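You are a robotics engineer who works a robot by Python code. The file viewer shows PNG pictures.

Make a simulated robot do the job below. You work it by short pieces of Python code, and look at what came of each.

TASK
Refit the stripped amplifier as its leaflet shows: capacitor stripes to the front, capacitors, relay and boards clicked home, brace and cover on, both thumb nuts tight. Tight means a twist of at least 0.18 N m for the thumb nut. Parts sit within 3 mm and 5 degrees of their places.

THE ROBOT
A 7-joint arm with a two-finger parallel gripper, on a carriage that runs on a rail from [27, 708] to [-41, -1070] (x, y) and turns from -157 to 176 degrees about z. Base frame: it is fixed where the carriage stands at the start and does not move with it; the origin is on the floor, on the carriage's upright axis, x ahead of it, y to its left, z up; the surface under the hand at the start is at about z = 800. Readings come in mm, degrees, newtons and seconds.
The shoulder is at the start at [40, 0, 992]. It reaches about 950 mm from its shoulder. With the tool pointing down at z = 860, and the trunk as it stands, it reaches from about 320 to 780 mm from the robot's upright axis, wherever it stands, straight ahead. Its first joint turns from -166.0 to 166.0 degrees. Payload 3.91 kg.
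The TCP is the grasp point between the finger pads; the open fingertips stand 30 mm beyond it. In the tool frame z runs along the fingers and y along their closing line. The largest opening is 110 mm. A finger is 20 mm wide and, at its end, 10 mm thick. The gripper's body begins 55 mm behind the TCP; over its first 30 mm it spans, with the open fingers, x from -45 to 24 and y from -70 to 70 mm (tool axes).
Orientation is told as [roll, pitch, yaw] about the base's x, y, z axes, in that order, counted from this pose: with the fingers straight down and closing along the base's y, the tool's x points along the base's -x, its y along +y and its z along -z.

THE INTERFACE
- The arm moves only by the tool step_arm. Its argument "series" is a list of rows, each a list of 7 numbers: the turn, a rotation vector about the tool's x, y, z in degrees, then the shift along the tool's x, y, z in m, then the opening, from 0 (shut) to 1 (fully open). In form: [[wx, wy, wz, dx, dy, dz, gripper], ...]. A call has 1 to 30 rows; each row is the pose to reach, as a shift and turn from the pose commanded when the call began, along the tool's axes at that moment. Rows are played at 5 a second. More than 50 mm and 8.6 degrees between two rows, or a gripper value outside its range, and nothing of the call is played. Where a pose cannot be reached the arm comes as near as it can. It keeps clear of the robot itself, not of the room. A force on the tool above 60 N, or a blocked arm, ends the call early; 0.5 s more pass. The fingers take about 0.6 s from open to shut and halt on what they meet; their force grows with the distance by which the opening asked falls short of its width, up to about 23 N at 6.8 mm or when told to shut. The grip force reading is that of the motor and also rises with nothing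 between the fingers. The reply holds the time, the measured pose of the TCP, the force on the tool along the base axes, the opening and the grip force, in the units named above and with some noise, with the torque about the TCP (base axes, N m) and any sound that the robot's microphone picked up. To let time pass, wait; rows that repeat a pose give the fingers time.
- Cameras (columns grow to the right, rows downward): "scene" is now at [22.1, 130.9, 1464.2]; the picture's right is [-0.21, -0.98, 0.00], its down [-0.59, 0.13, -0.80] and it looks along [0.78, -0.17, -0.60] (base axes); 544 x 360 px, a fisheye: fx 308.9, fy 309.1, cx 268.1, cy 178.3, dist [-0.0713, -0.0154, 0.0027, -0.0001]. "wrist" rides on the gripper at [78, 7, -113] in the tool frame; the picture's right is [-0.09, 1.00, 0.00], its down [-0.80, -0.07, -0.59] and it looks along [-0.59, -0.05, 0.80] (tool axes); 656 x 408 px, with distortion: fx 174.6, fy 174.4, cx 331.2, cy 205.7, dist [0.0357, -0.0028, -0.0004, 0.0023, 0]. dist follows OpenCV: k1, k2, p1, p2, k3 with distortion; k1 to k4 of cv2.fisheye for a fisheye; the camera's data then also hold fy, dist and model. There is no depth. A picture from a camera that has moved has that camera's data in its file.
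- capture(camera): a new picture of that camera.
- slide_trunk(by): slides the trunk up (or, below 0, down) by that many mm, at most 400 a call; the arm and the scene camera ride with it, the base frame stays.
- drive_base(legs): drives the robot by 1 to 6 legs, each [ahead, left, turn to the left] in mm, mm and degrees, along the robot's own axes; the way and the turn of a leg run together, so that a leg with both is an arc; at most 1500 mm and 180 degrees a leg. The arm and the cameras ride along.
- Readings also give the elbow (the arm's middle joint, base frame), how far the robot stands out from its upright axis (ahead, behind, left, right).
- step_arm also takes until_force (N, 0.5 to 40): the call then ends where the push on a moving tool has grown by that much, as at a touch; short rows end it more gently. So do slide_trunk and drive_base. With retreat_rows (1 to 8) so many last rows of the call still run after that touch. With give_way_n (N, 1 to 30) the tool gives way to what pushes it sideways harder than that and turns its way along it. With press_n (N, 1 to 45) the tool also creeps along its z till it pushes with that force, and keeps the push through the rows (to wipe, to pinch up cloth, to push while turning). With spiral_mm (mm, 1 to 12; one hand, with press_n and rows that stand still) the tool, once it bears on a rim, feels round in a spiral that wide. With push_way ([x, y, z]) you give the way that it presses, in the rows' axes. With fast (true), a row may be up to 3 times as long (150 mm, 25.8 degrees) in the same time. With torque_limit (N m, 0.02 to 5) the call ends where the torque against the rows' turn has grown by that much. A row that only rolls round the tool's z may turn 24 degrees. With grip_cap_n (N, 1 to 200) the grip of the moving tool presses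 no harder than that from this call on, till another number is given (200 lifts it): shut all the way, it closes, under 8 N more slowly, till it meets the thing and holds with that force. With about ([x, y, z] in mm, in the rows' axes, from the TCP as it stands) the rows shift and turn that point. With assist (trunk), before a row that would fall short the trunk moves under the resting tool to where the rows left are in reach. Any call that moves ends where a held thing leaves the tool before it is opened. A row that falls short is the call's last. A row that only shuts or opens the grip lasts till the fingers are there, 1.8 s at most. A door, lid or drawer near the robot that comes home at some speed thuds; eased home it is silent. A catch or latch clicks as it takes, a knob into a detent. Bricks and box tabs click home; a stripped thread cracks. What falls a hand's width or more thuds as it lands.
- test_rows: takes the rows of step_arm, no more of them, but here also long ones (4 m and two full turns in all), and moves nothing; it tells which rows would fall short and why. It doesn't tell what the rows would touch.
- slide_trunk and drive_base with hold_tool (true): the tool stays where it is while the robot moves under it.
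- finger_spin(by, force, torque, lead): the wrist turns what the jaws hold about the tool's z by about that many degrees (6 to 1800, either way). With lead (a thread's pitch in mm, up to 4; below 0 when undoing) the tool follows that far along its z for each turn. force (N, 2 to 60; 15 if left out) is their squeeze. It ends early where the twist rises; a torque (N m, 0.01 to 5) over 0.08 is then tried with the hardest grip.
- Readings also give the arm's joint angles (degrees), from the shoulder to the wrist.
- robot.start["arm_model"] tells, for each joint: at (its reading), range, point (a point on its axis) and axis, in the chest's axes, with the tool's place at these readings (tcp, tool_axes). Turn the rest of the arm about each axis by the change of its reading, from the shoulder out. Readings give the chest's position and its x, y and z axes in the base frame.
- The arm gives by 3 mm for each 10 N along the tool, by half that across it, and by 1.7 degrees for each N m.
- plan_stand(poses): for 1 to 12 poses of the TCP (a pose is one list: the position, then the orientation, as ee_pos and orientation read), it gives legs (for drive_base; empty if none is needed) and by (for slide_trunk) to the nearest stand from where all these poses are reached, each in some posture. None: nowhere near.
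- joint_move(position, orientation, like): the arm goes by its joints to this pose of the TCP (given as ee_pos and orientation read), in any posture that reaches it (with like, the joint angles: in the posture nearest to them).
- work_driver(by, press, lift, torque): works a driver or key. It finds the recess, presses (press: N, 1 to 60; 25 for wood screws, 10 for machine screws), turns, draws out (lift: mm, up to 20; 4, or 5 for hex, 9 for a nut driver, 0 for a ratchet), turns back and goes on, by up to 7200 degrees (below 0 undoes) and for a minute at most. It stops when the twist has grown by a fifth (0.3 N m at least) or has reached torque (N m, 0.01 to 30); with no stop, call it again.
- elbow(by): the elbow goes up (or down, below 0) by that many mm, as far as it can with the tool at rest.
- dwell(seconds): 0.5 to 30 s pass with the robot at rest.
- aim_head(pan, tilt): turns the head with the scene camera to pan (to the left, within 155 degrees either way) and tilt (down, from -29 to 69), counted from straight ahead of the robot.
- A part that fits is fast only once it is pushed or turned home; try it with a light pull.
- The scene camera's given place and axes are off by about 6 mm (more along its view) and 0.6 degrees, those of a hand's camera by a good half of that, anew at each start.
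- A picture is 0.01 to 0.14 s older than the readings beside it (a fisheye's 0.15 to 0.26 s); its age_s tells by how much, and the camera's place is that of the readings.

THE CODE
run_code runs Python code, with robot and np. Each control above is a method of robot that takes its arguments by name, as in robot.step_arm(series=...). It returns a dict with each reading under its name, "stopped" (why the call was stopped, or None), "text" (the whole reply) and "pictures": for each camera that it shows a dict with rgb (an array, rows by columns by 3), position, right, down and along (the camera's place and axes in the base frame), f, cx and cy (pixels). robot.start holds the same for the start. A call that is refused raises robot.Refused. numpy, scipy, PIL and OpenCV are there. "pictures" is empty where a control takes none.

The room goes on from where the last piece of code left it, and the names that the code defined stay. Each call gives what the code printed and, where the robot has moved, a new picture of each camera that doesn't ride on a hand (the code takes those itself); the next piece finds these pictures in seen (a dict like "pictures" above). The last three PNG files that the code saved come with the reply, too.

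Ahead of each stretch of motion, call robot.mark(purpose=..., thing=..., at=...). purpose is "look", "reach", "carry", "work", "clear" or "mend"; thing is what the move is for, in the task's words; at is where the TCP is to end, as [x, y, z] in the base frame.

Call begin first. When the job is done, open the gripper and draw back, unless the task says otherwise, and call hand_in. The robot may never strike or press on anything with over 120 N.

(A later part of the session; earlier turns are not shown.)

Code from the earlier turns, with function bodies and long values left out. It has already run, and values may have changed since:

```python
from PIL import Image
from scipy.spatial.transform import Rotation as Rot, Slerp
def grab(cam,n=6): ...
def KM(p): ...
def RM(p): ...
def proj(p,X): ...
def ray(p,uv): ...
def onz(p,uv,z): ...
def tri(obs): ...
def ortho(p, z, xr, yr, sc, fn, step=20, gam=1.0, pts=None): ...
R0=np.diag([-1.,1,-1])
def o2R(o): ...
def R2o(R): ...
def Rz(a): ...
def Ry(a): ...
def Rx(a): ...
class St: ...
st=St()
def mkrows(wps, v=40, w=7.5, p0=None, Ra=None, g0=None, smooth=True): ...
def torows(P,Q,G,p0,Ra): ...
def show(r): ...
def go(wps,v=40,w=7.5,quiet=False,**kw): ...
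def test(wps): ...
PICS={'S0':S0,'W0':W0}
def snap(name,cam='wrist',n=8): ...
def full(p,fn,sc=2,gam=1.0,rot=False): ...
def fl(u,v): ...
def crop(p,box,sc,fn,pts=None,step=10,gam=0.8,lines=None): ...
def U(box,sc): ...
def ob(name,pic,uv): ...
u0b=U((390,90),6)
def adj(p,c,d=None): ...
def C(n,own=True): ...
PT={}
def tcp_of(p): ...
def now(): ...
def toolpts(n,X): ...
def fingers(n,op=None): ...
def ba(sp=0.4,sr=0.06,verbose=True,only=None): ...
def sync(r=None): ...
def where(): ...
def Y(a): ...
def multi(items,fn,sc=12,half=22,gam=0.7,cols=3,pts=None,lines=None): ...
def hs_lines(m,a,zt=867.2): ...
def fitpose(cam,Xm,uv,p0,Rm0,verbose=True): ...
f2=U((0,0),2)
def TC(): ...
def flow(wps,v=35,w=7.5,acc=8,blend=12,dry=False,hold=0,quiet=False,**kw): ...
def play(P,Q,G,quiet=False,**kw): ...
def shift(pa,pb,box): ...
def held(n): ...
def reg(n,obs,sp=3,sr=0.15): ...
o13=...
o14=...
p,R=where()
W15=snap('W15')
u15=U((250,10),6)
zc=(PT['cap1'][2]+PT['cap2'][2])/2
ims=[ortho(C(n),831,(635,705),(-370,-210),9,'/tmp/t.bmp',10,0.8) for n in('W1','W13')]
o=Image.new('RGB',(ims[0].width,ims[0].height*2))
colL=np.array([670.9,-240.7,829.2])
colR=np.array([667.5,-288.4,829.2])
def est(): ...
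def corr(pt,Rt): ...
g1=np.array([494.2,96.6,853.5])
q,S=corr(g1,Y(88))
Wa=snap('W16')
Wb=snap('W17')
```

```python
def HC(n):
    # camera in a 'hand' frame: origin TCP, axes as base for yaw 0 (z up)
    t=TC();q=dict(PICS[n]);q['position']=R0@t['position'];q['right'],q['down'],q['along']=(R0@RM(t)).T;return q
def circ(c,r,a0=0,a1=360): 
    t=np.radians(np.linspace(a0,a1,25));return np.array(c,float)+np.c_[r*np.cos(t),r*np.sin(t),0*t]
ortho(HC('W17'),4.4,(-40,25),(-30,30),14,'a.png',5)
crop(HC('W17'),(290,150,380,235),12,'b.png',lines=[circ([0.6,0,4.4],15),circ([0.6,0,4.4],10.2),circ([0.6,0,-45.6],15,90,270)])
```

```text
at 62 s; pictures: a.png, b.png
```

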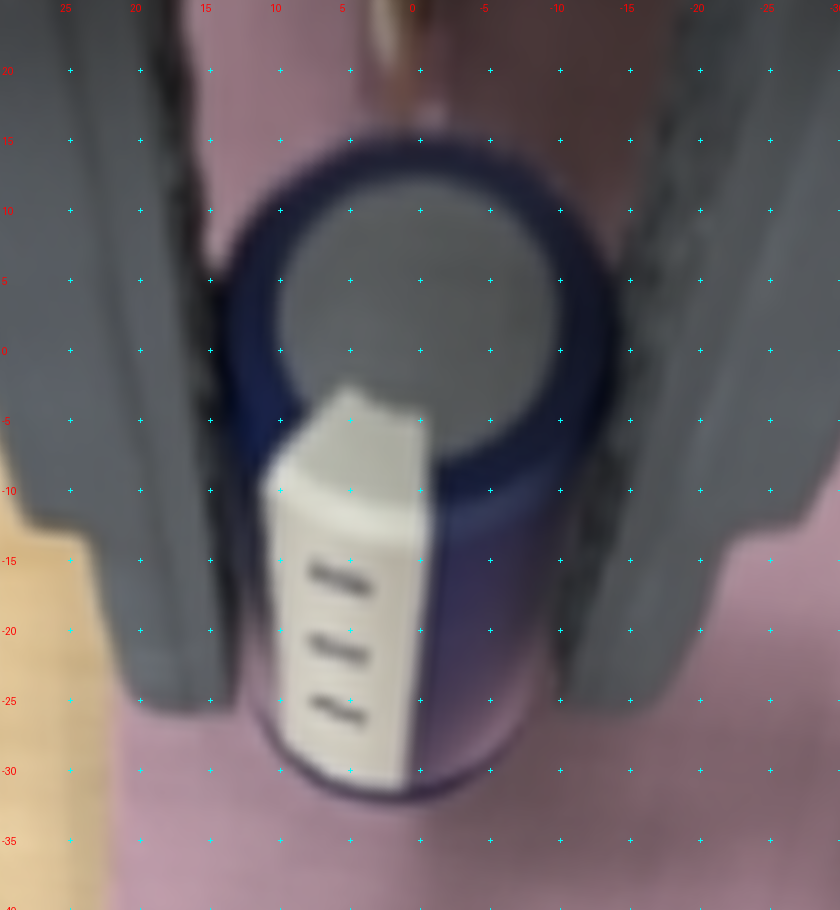

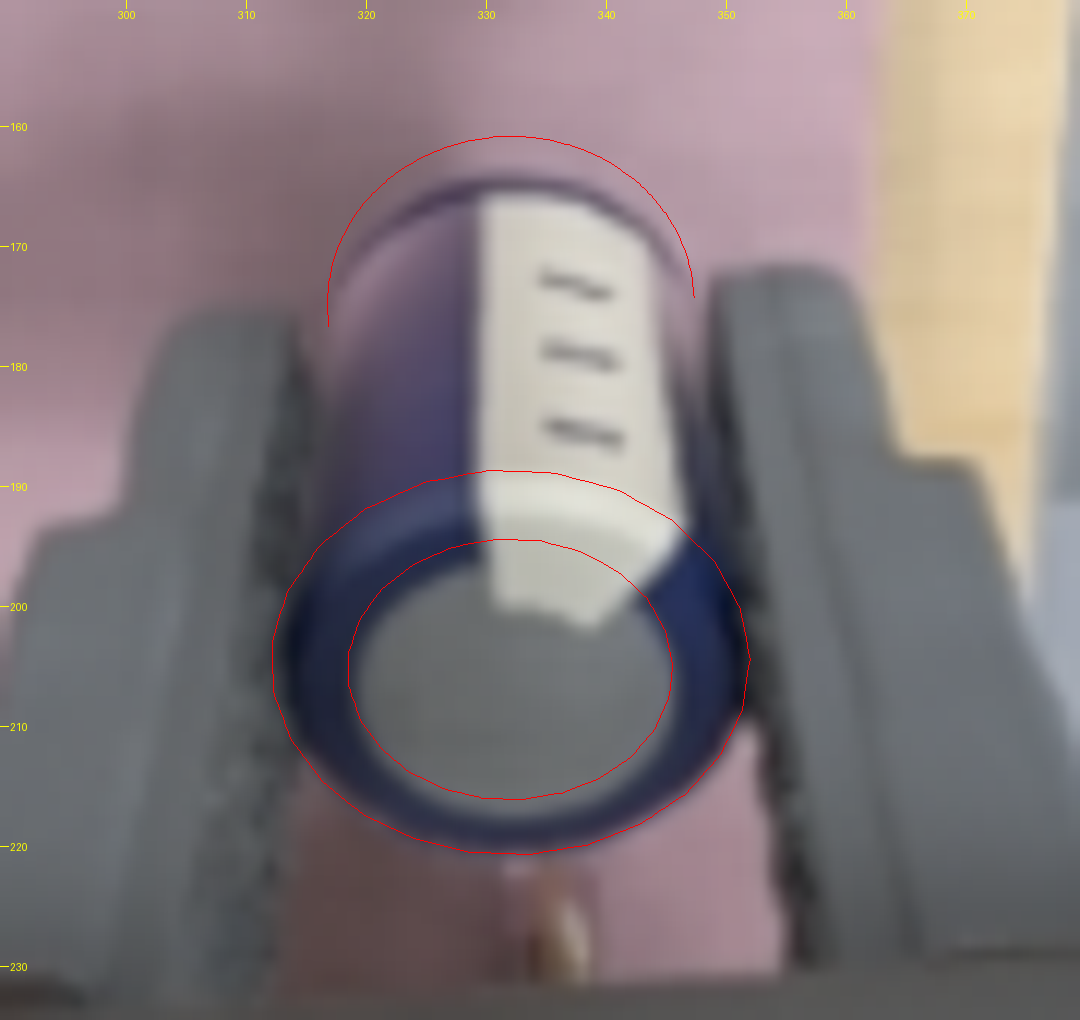

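```python
ya=17.05;off=np.array([1.3,0,-41.6])
tg=colL-Rz(ya)@off+[0,0,9]
st.p,st.R=st.p+[1.0,0.6,-1.5],Y(88)@Y(88).T@st.R
flow([([500,90,925],Y(86)),([560,-30,942],Y(62)),([tg[0],tg[1],935],Y(ya)),(tg,Y(ya),None,18)],v=40,w=8,acc=8)
W18=snap('W18');print(shift(Wb,W18,(315,170,352,215)));full(W18,'w.png',2,0.8)
nm=['keyYel','pcbFL','markL','markR','pcbBR','pcbFR','gRF','gLF']
bk=multi([(C('W18'),PT[n]) for n in nm],'a.png',sc=10,half=20,cols=4,pts=[PT[n] for n in nm],gam=0.8)
crop(C('W18'),(240,100,400,235),8,'b.png',lines=[circ(colL,17.3),circ(colR,17.3)])
```

```text
t 65.5 pos [668.7, -240.9, 881.3] ori [0.0, -0.3, 17.0] F [0.0, -0.3, 0.0] T [-0.02, -0.01, 0.0] open 29.3 gf 22.8 J [-4.2, 47.4, -13.5, 72.1, 11.4, 61.5, -27.7] stop None
   >> joints allow a turn about the tool's z of: [220.0, -180.0]
  tcp [ 668.13 -242.95  879.67] [ 0.   -0.27 16.95] | cmd [ 669.66 -241.08  879.8 ] [ 0.    0.   17.05]
(np.float64(-0.39), np.float64(0.27), np.float32(0.9))
at 66 s; pictures: scene, w.png, a.png, b.png
```

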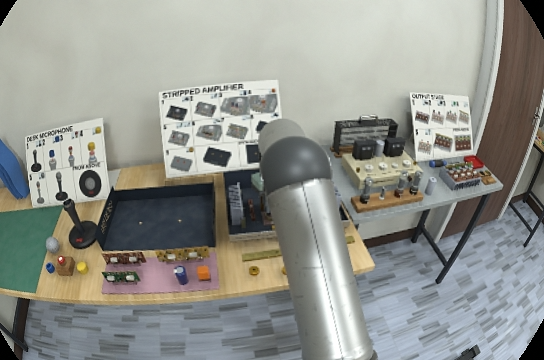

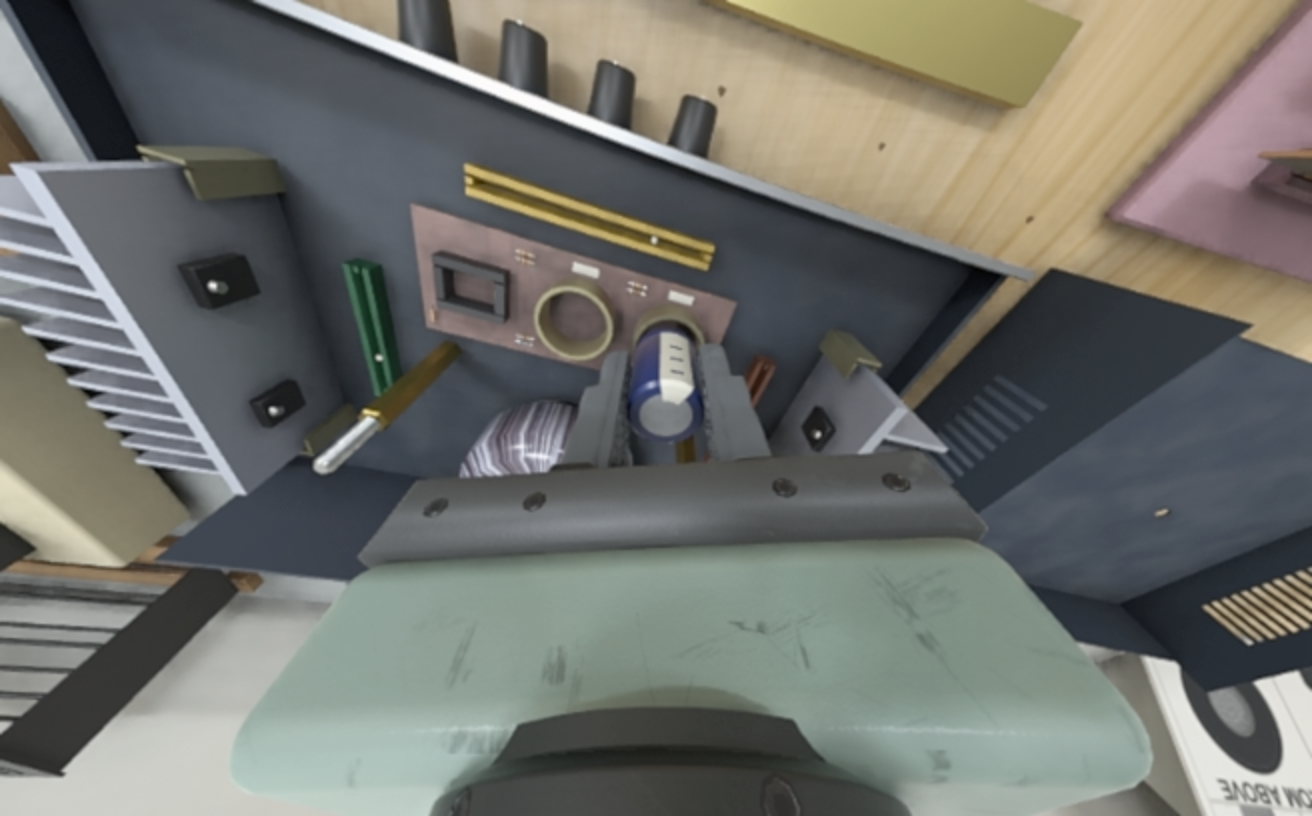

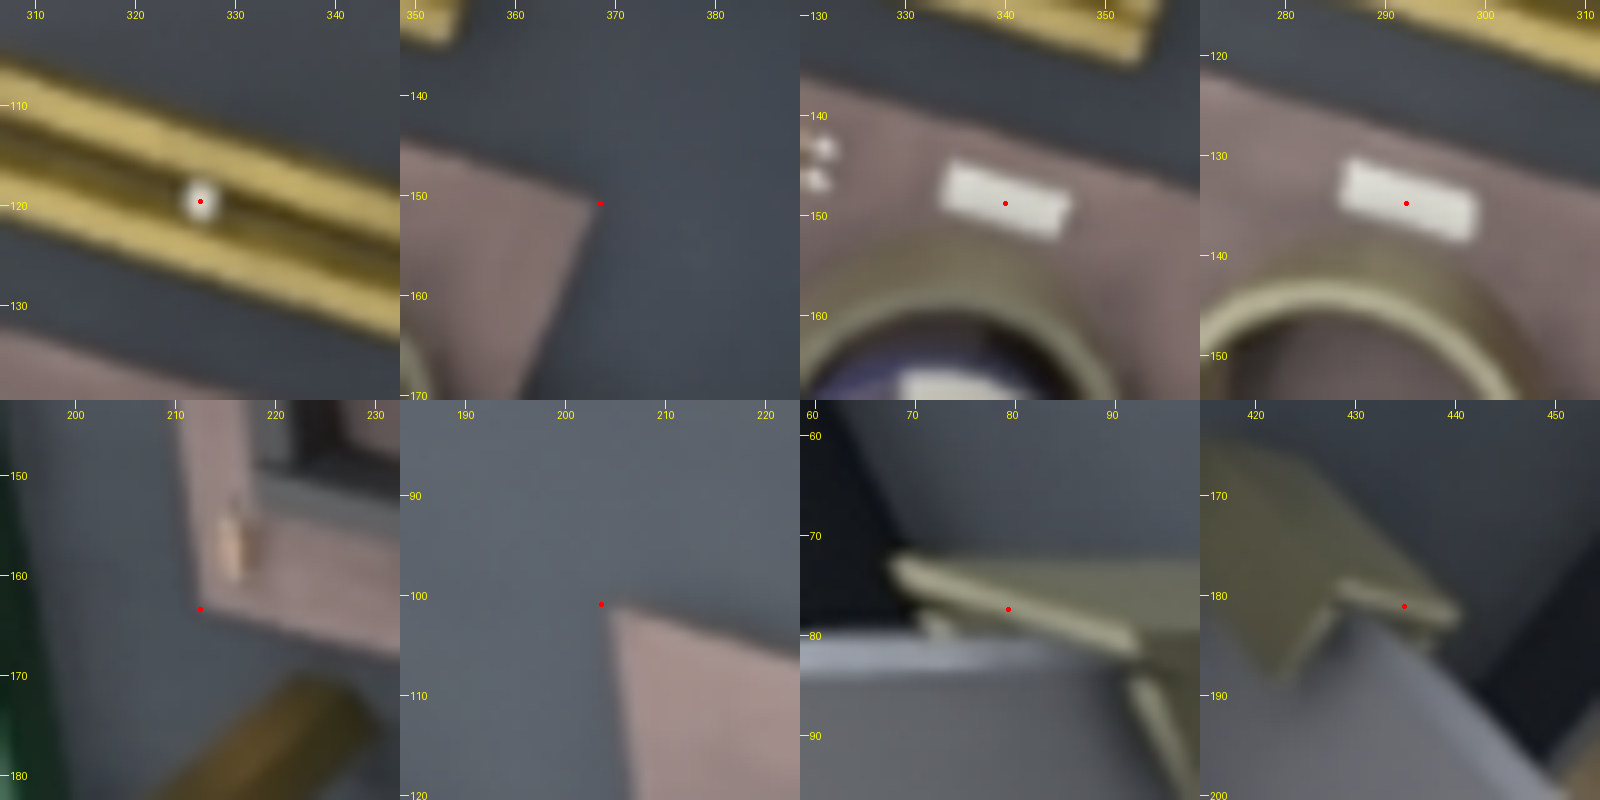

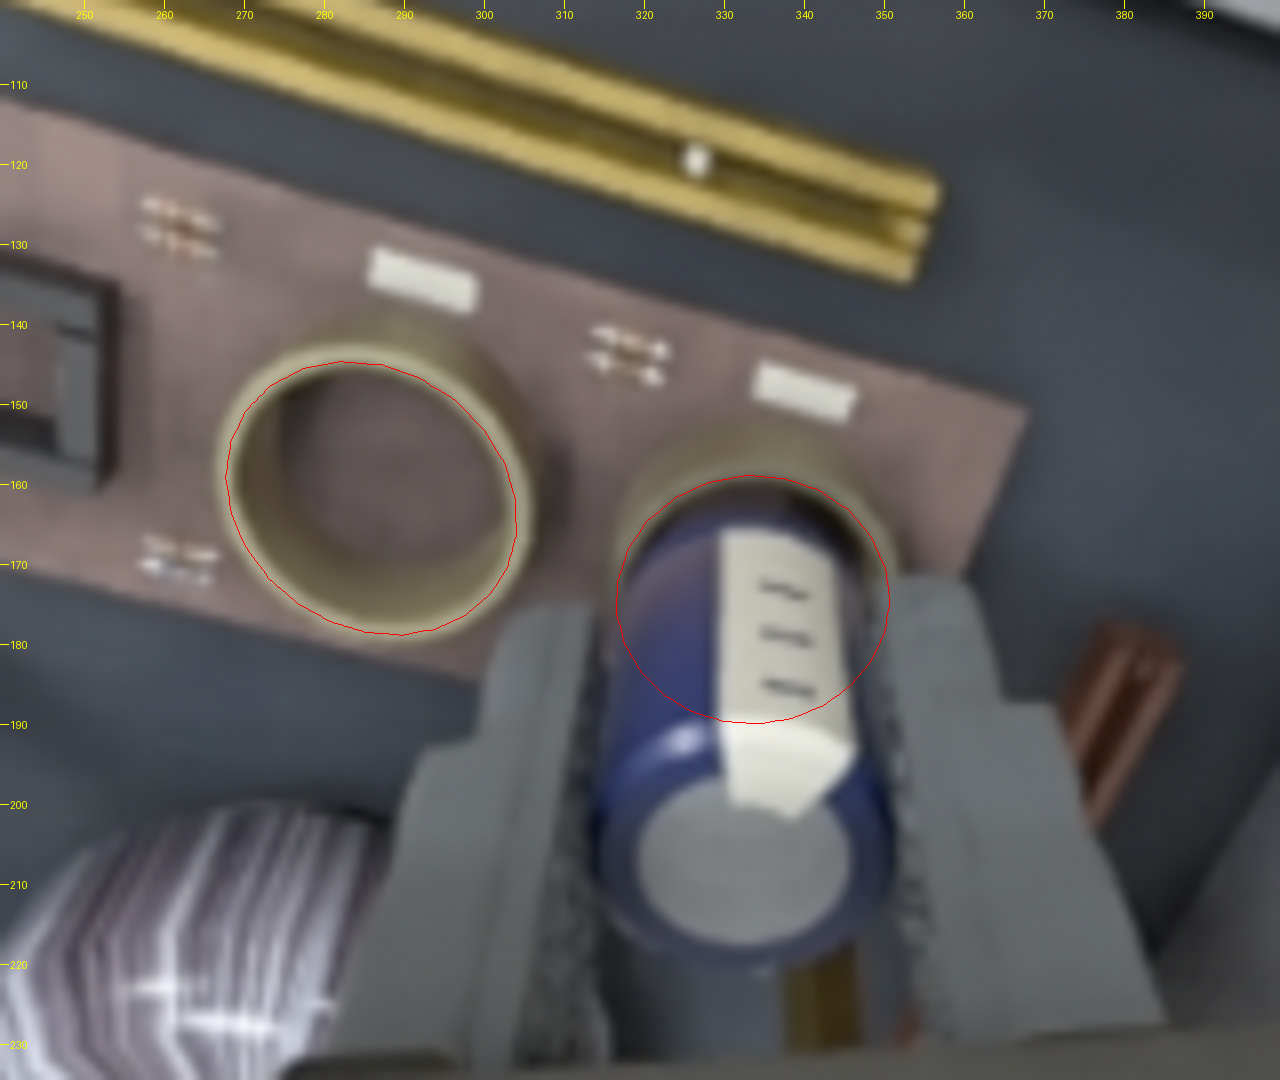

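```python
def est():
    p,R=now();e=np.array(st.last['ee_pos'])-[0,1.0,0];return 0.8*p+0.2*e,R
q,S=corr([tg[0],tg[1],873],Y(ya))
go([(q,S,None,4),([q[0],q[1],860],None,None,3)],until_force=6);where()
```

```text
t 67.5 pos [670.1, -240.6, 864.4] ori [0.2, 0.7, 17.1] F [-3.3, -1.4, -0.6] T [-0.02, 0.13, 0.02] open 29.3 gf 23.7 J [-4.2, 49.3, -13.2, 71.3, 11.3, 61.4, -27.4] stop stopped in row 7: the force on the tool changed by as much as was asked; the commanded pose now lies on the row's line, as far along as the tool got
   >> joints allow a turn about the tool's z of: [220.0, -180.0] | stopped in row 7: the force on the tool changed by as much as was asked; the commanded pose now lies on the row's line, as far along as the tool got
  tcp [ 670.01 -239.33  863.61] [ 0.21  0.71 17.09] | cmd [ 670.01 -239.33  863.61] [ 0.21  0.71 17.09]
at 68 s; pictures: scene
```

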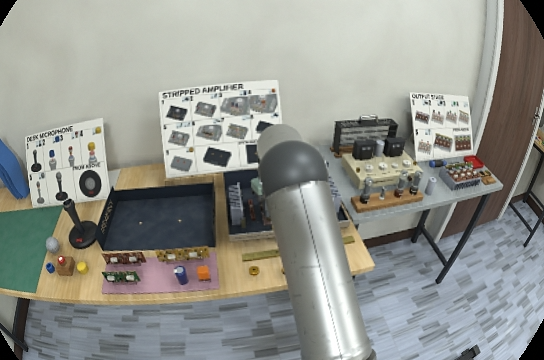

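```python
def play(P,Q,G,quiet=False,**kw):
    n=len(P);k=int(np.ceil(n/30));m=int(np.ceil(n/k))
    for i in range(0,n,m):
        p0,Ra=st.p,st.R
        r=robot.step_arm(series=torows(P[i:i+m],Q[i:i+m],G[i:i+m],st.p,st.R),**kw); st.last=r
        j=min(n,i+m)-1; st.p,st.R,st.g=P[j],Q[j],G[j]
        if not quiet or r['stopped']: show(r)
        if "lies on the row's line" in r['text']:
            p,R=now();A=[p0]+list(P[i:i+m]);B=[Ra]+list(Q[i:i+m])
            c=[(np.linalg.norm(A[a]+(A[a+1]-A[a])*t-p)+100*Rot.from_matrix(R.T@B[a+(t>.5)]).magnitude(),a,t) for a in range(len(A)-1) for t in np.linspace(0,1,21)];_,a,t=min(c)
            st.p=A[a]+(A[a+1]-A[a])*t;st.R=B[a]@Rot.from_rotvec(t*Rot.from_matrix(B[a].T@B[a+1]).as_rotvec()).as_matrix()
        elif r['stopped'] or 'commanded pose is now' in r['text']: sync(r)
        if r['stopped']: break
    where();return r
def go(wps,v=40,w=7.5,quiet=False,**kw): return play(*mkrows(wps,v,w),quiet,**kw)
st.p=np.array([q[0],q[1],863.6]);st.R=S
q=st.p+[-1.4,-0.9,0];S=Ry(-0.3)@S
go([(q,S),([q[0],q[1],858],None,None,2)],until_force=10)
```

```text
t 68.7 pos [670.3, -239.3, 862.9] ori [-0.1, 0.0, 17.0] F [-2.7, 0.4, 7.5] T [0.02, 0.06, 0.02] open 29.3 gf 23.2 J [-4.3, 49.0, -13.2, 72.0, 11.3, 60.3, -27.4] stop None
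   >> joints allow a turn about the tool's z of: [220.0, -180.0]
  tcp [ 669.02 -239.74  863.24] [-0.1   0.12 17.04] | cmd [ 669.67 -240.33  858.  ] [-0.09 -0.01 17.15]
at 69 s; pictures: scene
```

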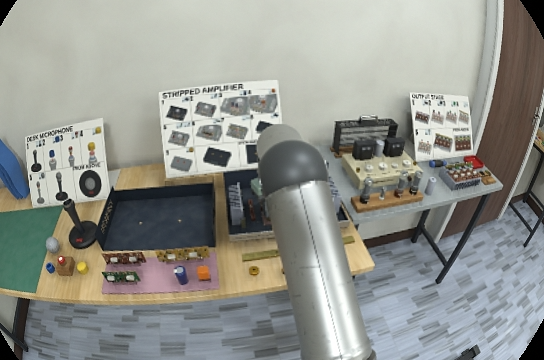

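```python
W19=snap('W19');print(shift(W18,W19,(318,170,348,215)))
robot.mark(purpose='work',thing='capacitor',at=[669.5,-241,860])
q=st.p+[-1,0,0]
go([(q,None)]*5,press_n=18)
W20=snap('W20');print(shift(W18,W20,(318,170,348,215)))
crop(C('W20'),(240,100,400,235),8,'b.png',lines=[circ(colL,17.3),circ(colR,17.3)])
```

```text
(np.float64(0.01), np.float64(0.12), np.float32(0.99))
t 69.8 pos [669.4, -240.4, 861.4] ori [-0.2, -0.1, 17.1] F [0.4, -0.9, 17.2] T [0.08, 0.17, -0.01] open 29.3 gf 22.5 J [-4.2, 49.1, -13.1, 72.3, 11.4, 59.7, -27.5] stop None
   >> mean force: [0.17, -0.6, 14.97] | joints allow a turn about the tool's z of: [220.0, -180.0]
  tcp [ 669.17 -238.86  860.98] [ 0.01 -0.2  17.03] | cmd [ 668.67 -240.33  858.  ] [-0.09 -0.01 17.15]
(np.float64(-0.01), np.float64(0.13), np.float32(0.99))
at 70 s; pictures: scene, b.png
```

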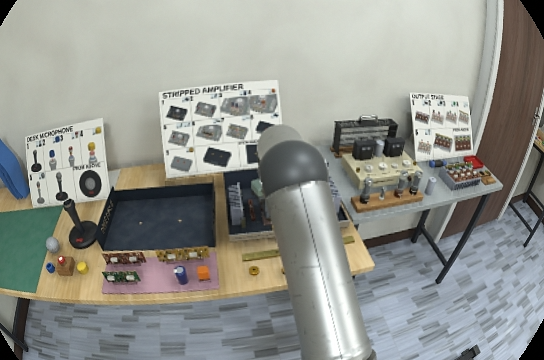

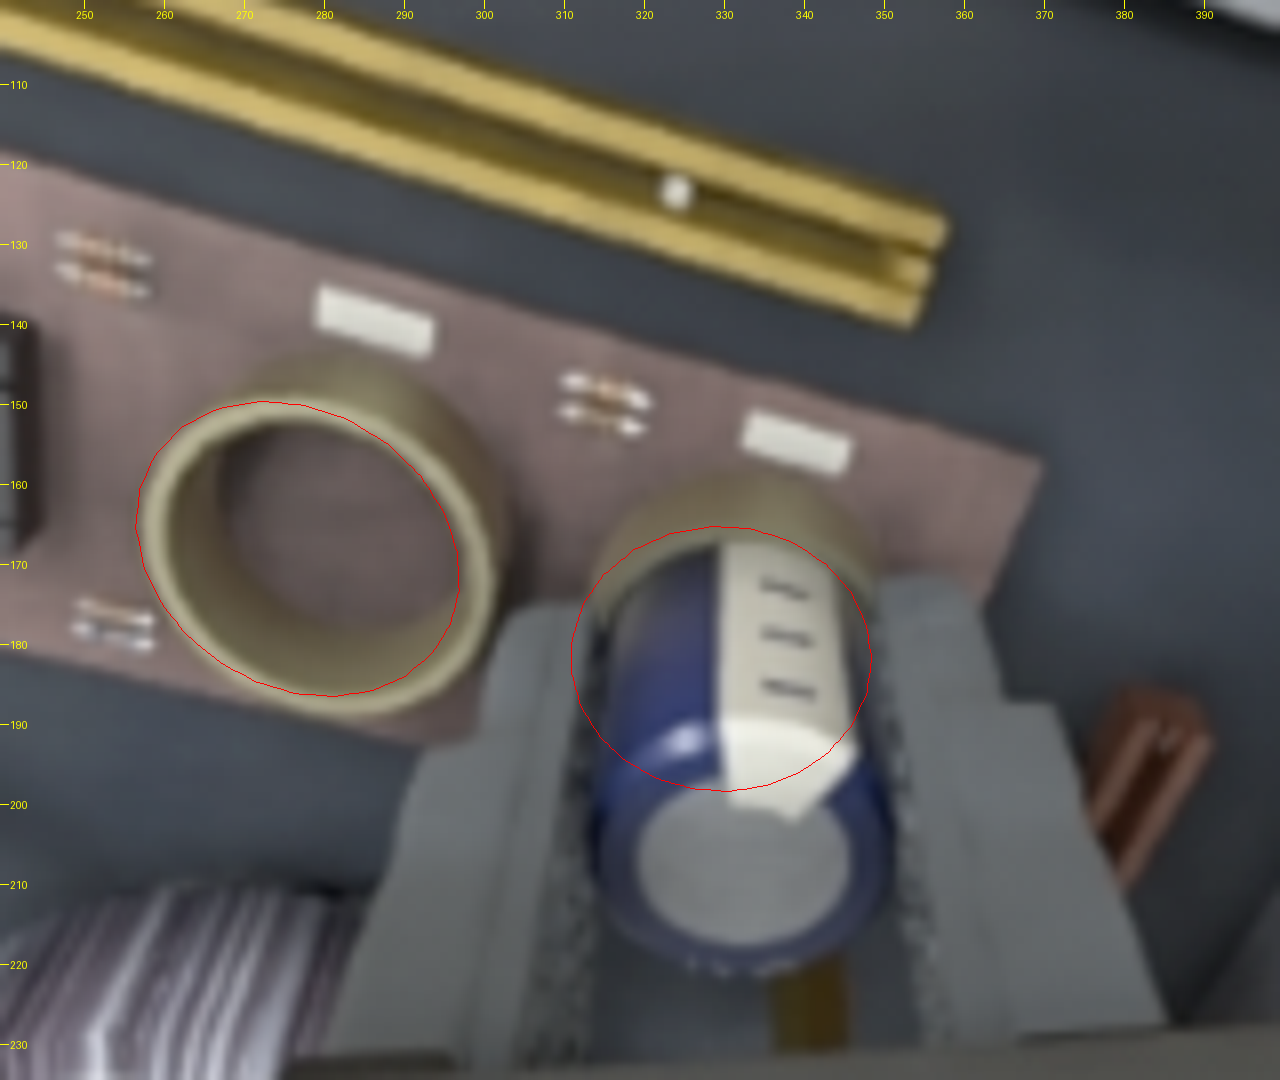

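```python
print(st.last['text'])
go([(st.p+[0,0,5],None,37),(st.p+[0,0,8],None,37),(st.p+[0,0,14],None,37)])
W21=snap('W21');crop(C('W21'),(240,100,400,235),8,'b.png',lines=[circ(colL,17.3),circ(colR,17.3),circ([colL[0],colL[1],865],10.2)])
```

```text
t: 69.8
ee_pos: [669.4, -240.4, 861.4]
orientation: [-0.2, -0.1, 17.1]
ft_force: [0.4, -0.9, 17.2]
mean force: [0.17, -0.6, 14.97]
torque: [0.08, 0.17, -0.01]
opening: 29.3
gripper_force: 22.5
joint angles: [-4.2, 49.1, -13.1, 72.3, 11.4, 59.7, -27.5]
elbow: [345.8, -187.0, 1213.4]
joints allow a turn about the tool's z of: [220.0, -180.0]
trunk travel left (down, up): [-438.0, 152.0]
robot x, y, heading: [-7.3, -199.2, -0.0]
stands out: [725.0, 209.0, 1122.0, 1085.0]
chest position: [-8.4, -199.5, 993.7]
chest axes: [[1.0, -0.0043, 0.0009], [0.0043, 1.0, 0.0], [-0.0009, 0.0, 1.0]]
head pan, tilt: [-12.0, 37.0]
t 70.9 pos [667.3, -239.4, 864.9] ori [-0.1, -0.1, 17.1] F [-0.7, -0.4, 0.0] T [0.06, -0.01, -0.02] open 37.5 gf 0.0 J [-4.3, 48.3, -13.1, 72.9, 11.3, 59.8, -27.5] stop None
   >> joints allow a turn about the tool's z of: [220.0, -180.0]
  tcp [ 667.66 -239.75  863.76] [-0.09 -0.18 17.12] | cmd [ 668.67 -240.33  872.  ] [-0.09 -0.01 17.15]
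at 71 s; pictures: scene, b.png
```

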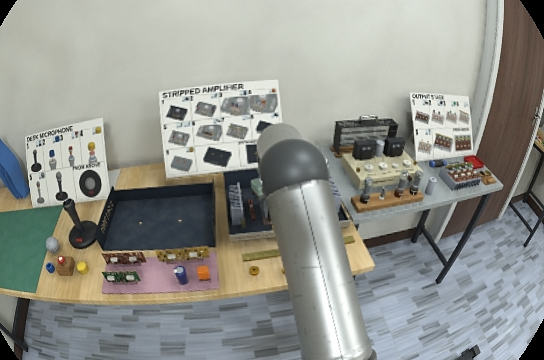

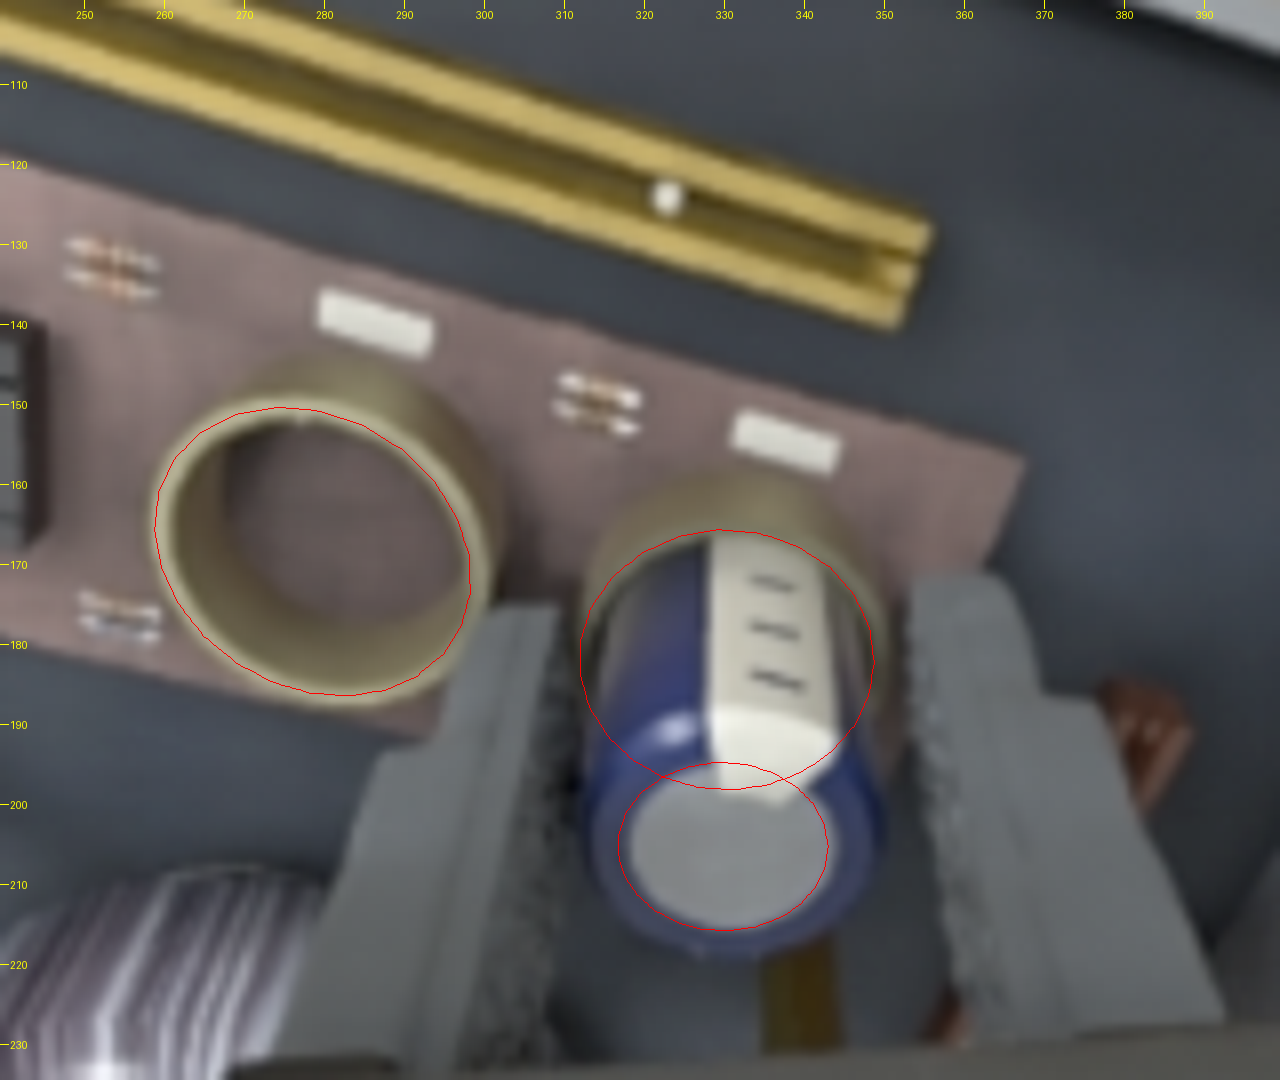

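```python
st.p[2]=864
q=st.p+[2.2,-0.5,5.5]
go([(q,None,37),(q,None,0)])
go([(q,None,0)]*8,press_n=24)
W22=snap('W22');crop(C('W22'),(240,100,400,235),8,'b.png',lines=[circ(colL,17.3),circ(colR,17.3),circ([colL[0],colL[1],865],10.2)])
```

```text
t 71.8 pos [668.6, -239.7, 871.5] ori [-0.2, -0.1, 17.1] F [-1.1, -0.1, 0.2] T [0.01, -0.03, -0.01] open 29.4 gf 23.2 J [-4.2, 48.2, -13.1, 72.1, 11.2, 60.7, -27.4] stop None
   >> joints allow a turn about the tool's z of: [220.0, -180.0]
  tcp [ 668.68 -240.79  870.9 ] [-0.1  -0.06 16.99] | cmd [ 670.87 -240.83  869.5 ] [-0.09 -0.01 17.15]
t 73.6 pos [669.7, -239.6, 868.8] ori [-0.2, -0.7, 17.0] F [-3.9, 0.6, 24.7] T [0.08, 0.07, 0.03] open 29.4 gf 23.2 J [-4.1, 48.5, -12.9, 72.2, 11.3, 60.0, -27.5] stop None
   >> mean force: [-3.11, 0.41, 18.48] | joints allow a turn about the tool's z of: [220.0, -180.0] | heard: snap
  tcp [ 668.47 -240.3   868.13] [-0.06 -0.6  16.93] | cmd [ 670.87 -240.83  869.5 ] [-0.09 -0.01 17.15]
at 74 s; pictures: scene, b.png
```

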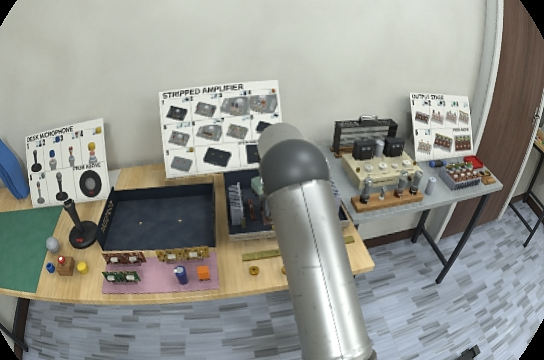

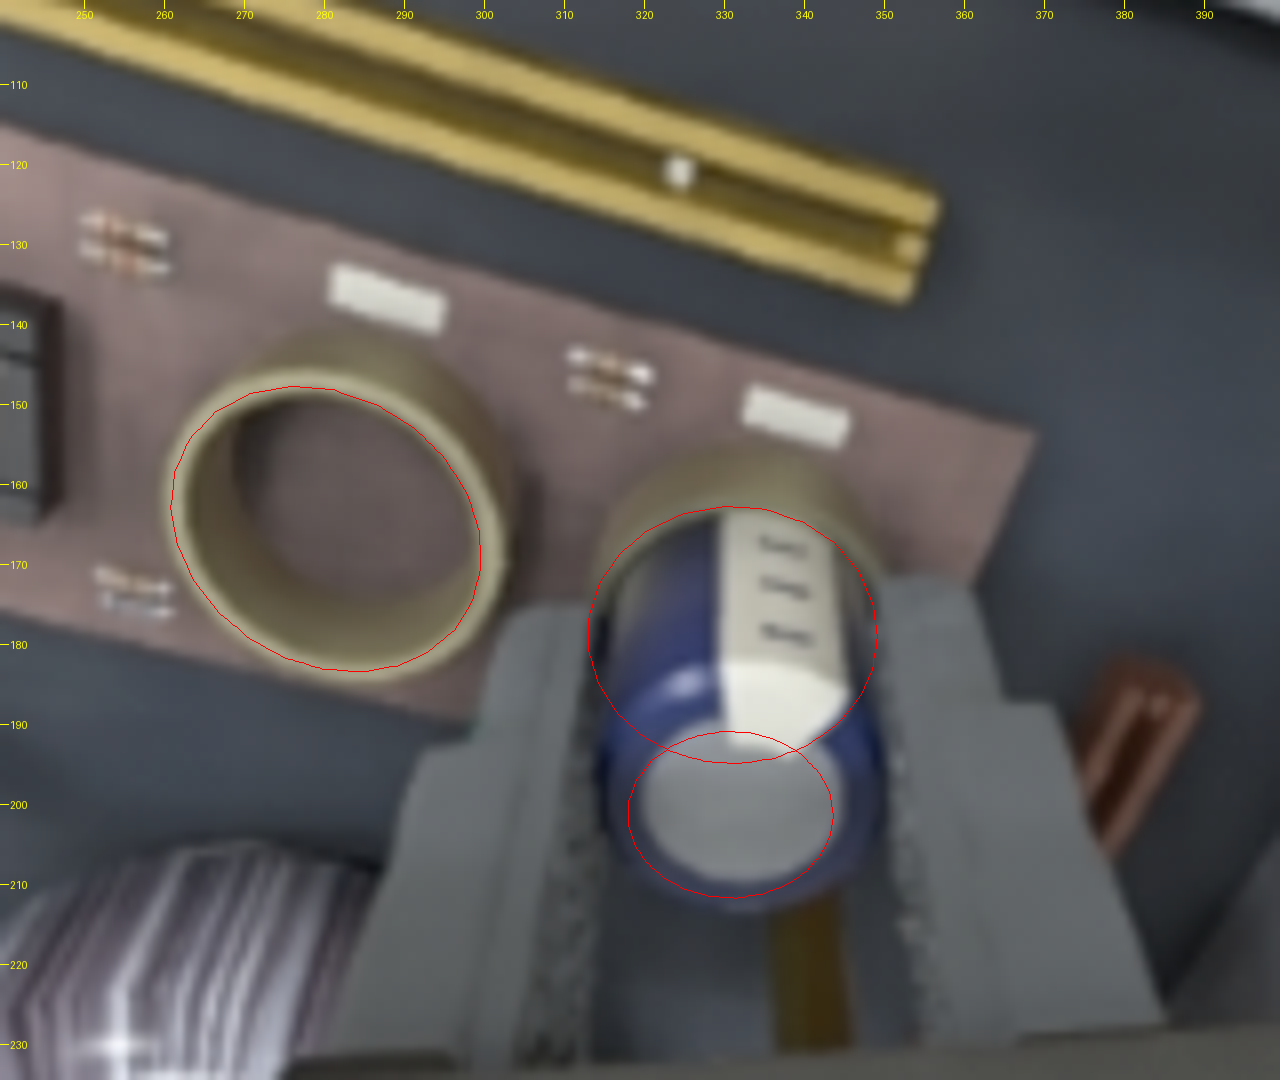

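```python
st.p[2]=854.5
q=st.p+[-0.7,0,15.5]
go([(q,None,0,6),(q,None,0),(q,None,0)])
```

```text
t 74.7 pos [669.8, -239.5, 868.9] ori [0.0, -0.4, 16.9] F [4.3, -0.8, -0.9] T [0.06, -0.14, 0.02] open 29.4 gf 23.1 J [-4.1, 48.2, -12.8, 72.6, 11.1, 60.0, -27.4] stop None
   >> mean force: [3.7, 0.46, 0.06] | joints allow a turn about the tool's z of: [220.0, -180.0]
  tcp [ 669.07 -239.52  866.96] [-0.03 -0.4  17.03] | cmd [ 670.17 -240.83  870.  ] [-0.09 -0.01 17.15]
at 75 s; pictures: scene
```

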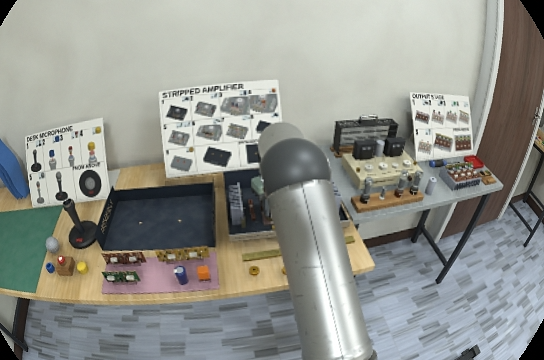

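```python
q=st.p+[0.8,0,2.5]
r=go([(q,None,0),(q,None,0)])
if r['ft_force'][2]<-2:
    robot.mark(purpose='clear',thing='capacitor',at=[670,-241,925])
    go([(st.p+[0,0,-2],None,44)],quiet=True)
    robot.mark(purpose='reach',thing='capacitor',at=[491,41,859])
    flow([([669,-241,922],Y(17),44),([560,-50,930],Y(11),44),([491.2,41.1,922],Y(7.4),44),([491.2,41.1,897],Y(7.4),44)],v=45,acc=10)
    W23=snap('W23');full(W23,'w.png',2,0.8);ortho(C('W23'),854.6,(465,530),(-45,70),12,'a.png',10)
```

```text
t 75.2 pos [670.0, -239.6, 869.2] ori [0.0, -0.1, 17.0] F [1.8, 2.3, -3.8] T [0.07, -0.07, -0.02] open 29.4 gf 23.6 J [-4.0, 48.3, -12.8, 72.3, 11.2, 60.4, -27.4] stop None
   >> joints allow a turn about the tool's z of: [220.0, -180.0]
  tcp [ 669.41 -239.59  868.78] [ 0.12 -0.21 17.07] | cmd [ 670.97 -240.83  872.5 ] [-0.09 -0.01 17.15]
  tcp [ 667.84 -240.47  871.23] [ 0.15 -0.18 17.06] | cmd [ 670.97 -240.83  870.5 ] [-0.09 -0.01 17.15]
t 79.0 pos [488.3, 43.6, 896.8] ori [-0.2, -0.1, 7.7] F [-0.5, -0.3, 0.5] T [-0.03, 0.0, 0.05] open 44.5 gf 0.1 J [-38.4, 29.6, -13.1, 101.2, 8.1, 50.0, 13.9] stop None
   >> joints allow a turn about the tool's z of: [200.0, -240.0]
  tcp [488.84  42.03 897.47] [-0.15 -0.04  7.75] | cmd [491.2  41.1 897. ] [0.  0.  7.4]
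at 79 s; pictures: scene, w.png, a.png
```

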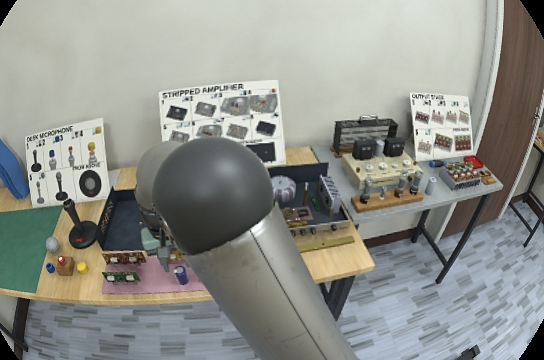

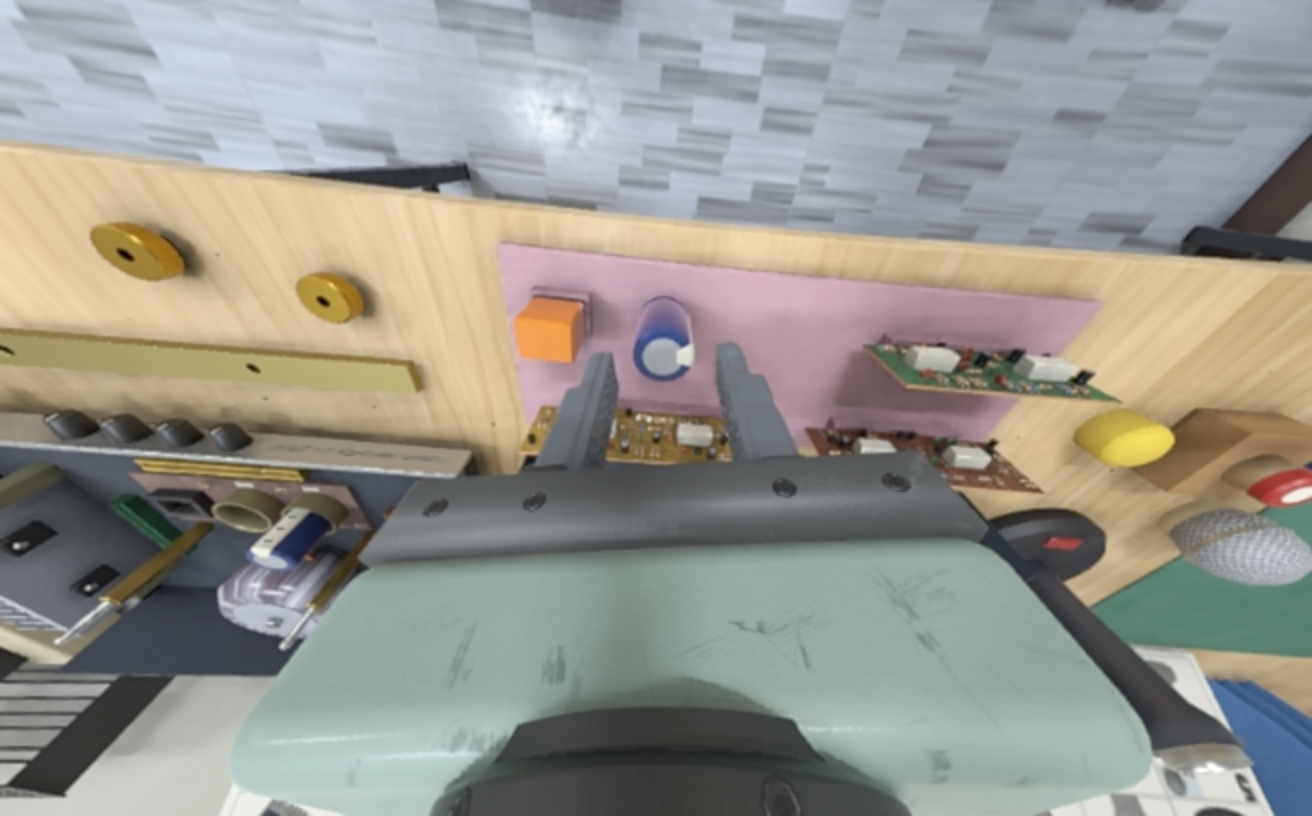

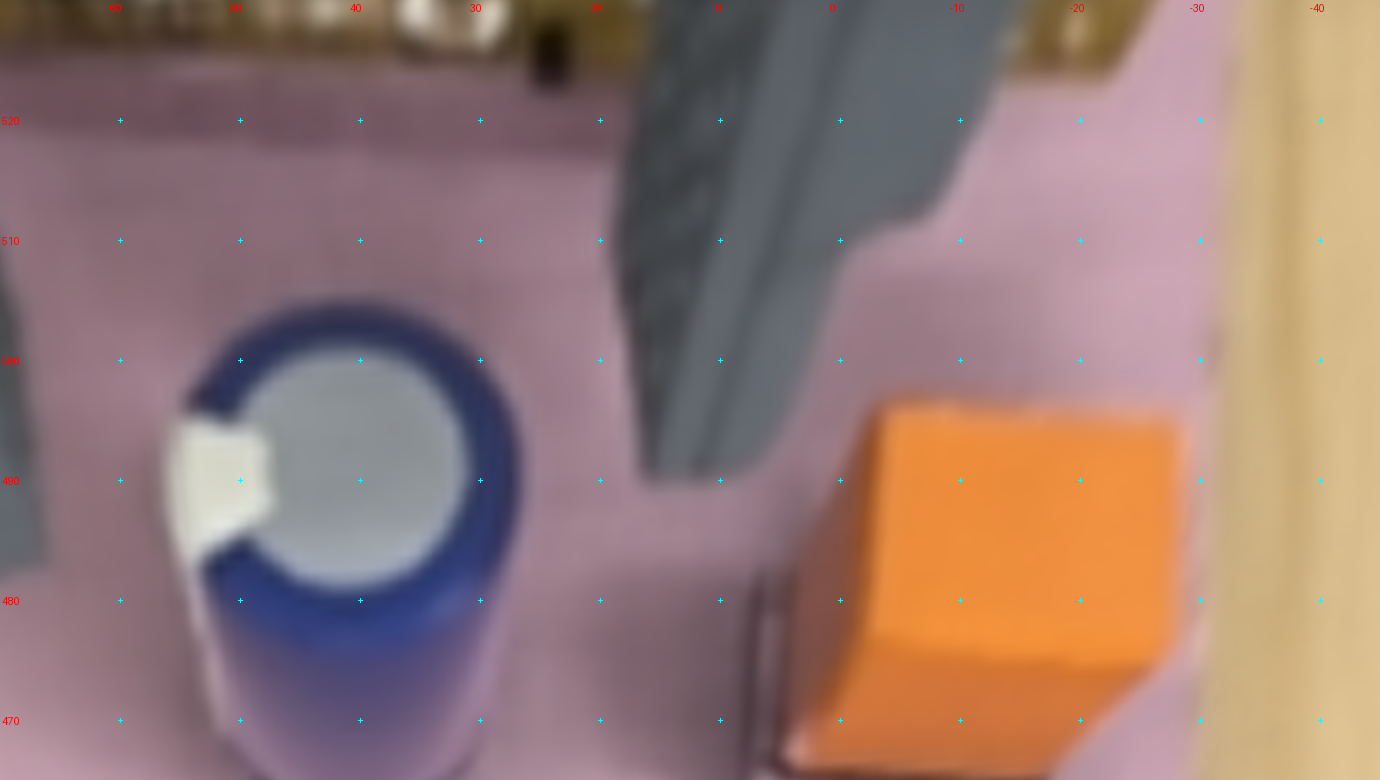

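```python
q,S=corr([491,41.1,858.5],Y(7.4))
flow([(q,S,42)],v=20,acc=8)
go([(st.p,None,0)]);pg,Rg=now()
Wa=snap('W24')
robot.mark(purpose='carry',thing='capacitor',at=[667.5,-288.4,866])
ya=R2o(Rg)[2]+78.55;zt=854.6-pg[2];off=np.array([0,0,zt-46]);tg=colR-Rz(ya)@off+[0,0,9];print(zt,ya,tg)
p0=st.p.copy()
flow([(p0+[0,0,15],None,0,12),([497,32,925],Y(10)),([560,-90,945],Y(45)),([tg[0],tg[1],935],Y(ya)),(tg,Y(ya),None,18)],v=40,w=8,acc=7)
W25=snap('W25');print(shift(Wa,W25,(318,170,348,215)))
ortho(HC('W25'),zt,(-40,25),(-30,30),14,'a.png',5)
crop(C('W25'),(240,60,420,235),8,'b.png',lines=[circ(colL,17.3),circ(colR,17.3)],pts=[PT[n] for n in nm])
```

```text
t 80.2 pos [492.1, 39.1, 860.9] ori [0.3, -0.3, 7.2] F [0.1, 0.6, 0.5] T [0.02, -0.01, -0.02] open 41.2 gf 0.0 J [-37.0, 33.1, -12.1, 102.6, 9.5, 45.0, 12.7] stop None
   >> joints allow a turn about the tool's z of: [200.0, -240.0]
  tcp [491.85  39.58 859.99] [ 0.22 -0.23  7.15] | cmd [493.47  40.06 858.16] [0.15 0.04 7.05]
t 80.7 pos [492.2, 39.3, 861.2] ori [0.4, 0.3, 7.3] F [0.2, 0.4, 1.7] T [0.05, -0.02, -0.01] open 29.3 gf 23.0 J [-36.7, 33.2, -11.9, 102.2, 9.7, 45.6, 12.4] stop None
   >> mean force: [0.22, 0.03, 0.36] | joints allow a turn about the tool's z of: [200.0, -240.0]
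  tcp [491.19  40.22 860.04] [0.46 0.22 7.28] | cmd [493.47  40.06 858.16] [0.15 0.04 7.05]
-5.443312345389131 85.83389244650476 [ 667.5  -288.4   889.64]
t 85.1 pos [667.3, -285.9, 890.6] ori [0.1, -0.2, 85.9] F [-0.4, 0.2, -0.6] T [0.0, 0.03, -0.02] open 29.3 gf 23.2 J [7.5, 46.6, 0.0, 70.6, 0.1, 62.8, -93.5] stop None
   >> joints allow a turn about the tool's z of: [300.0, -100.0]
  tcp [ 667.   -287.22  889.97] [ 0.05 -0.06 85.67] | cmd [ 667.5  -288.4   889.64] [ 0.    0.   85.83]
(np.float64(-0.3), np.float64(-0.11), np.float32(0.82))
at 85 s; pictures: scene, a.png, b.png
```

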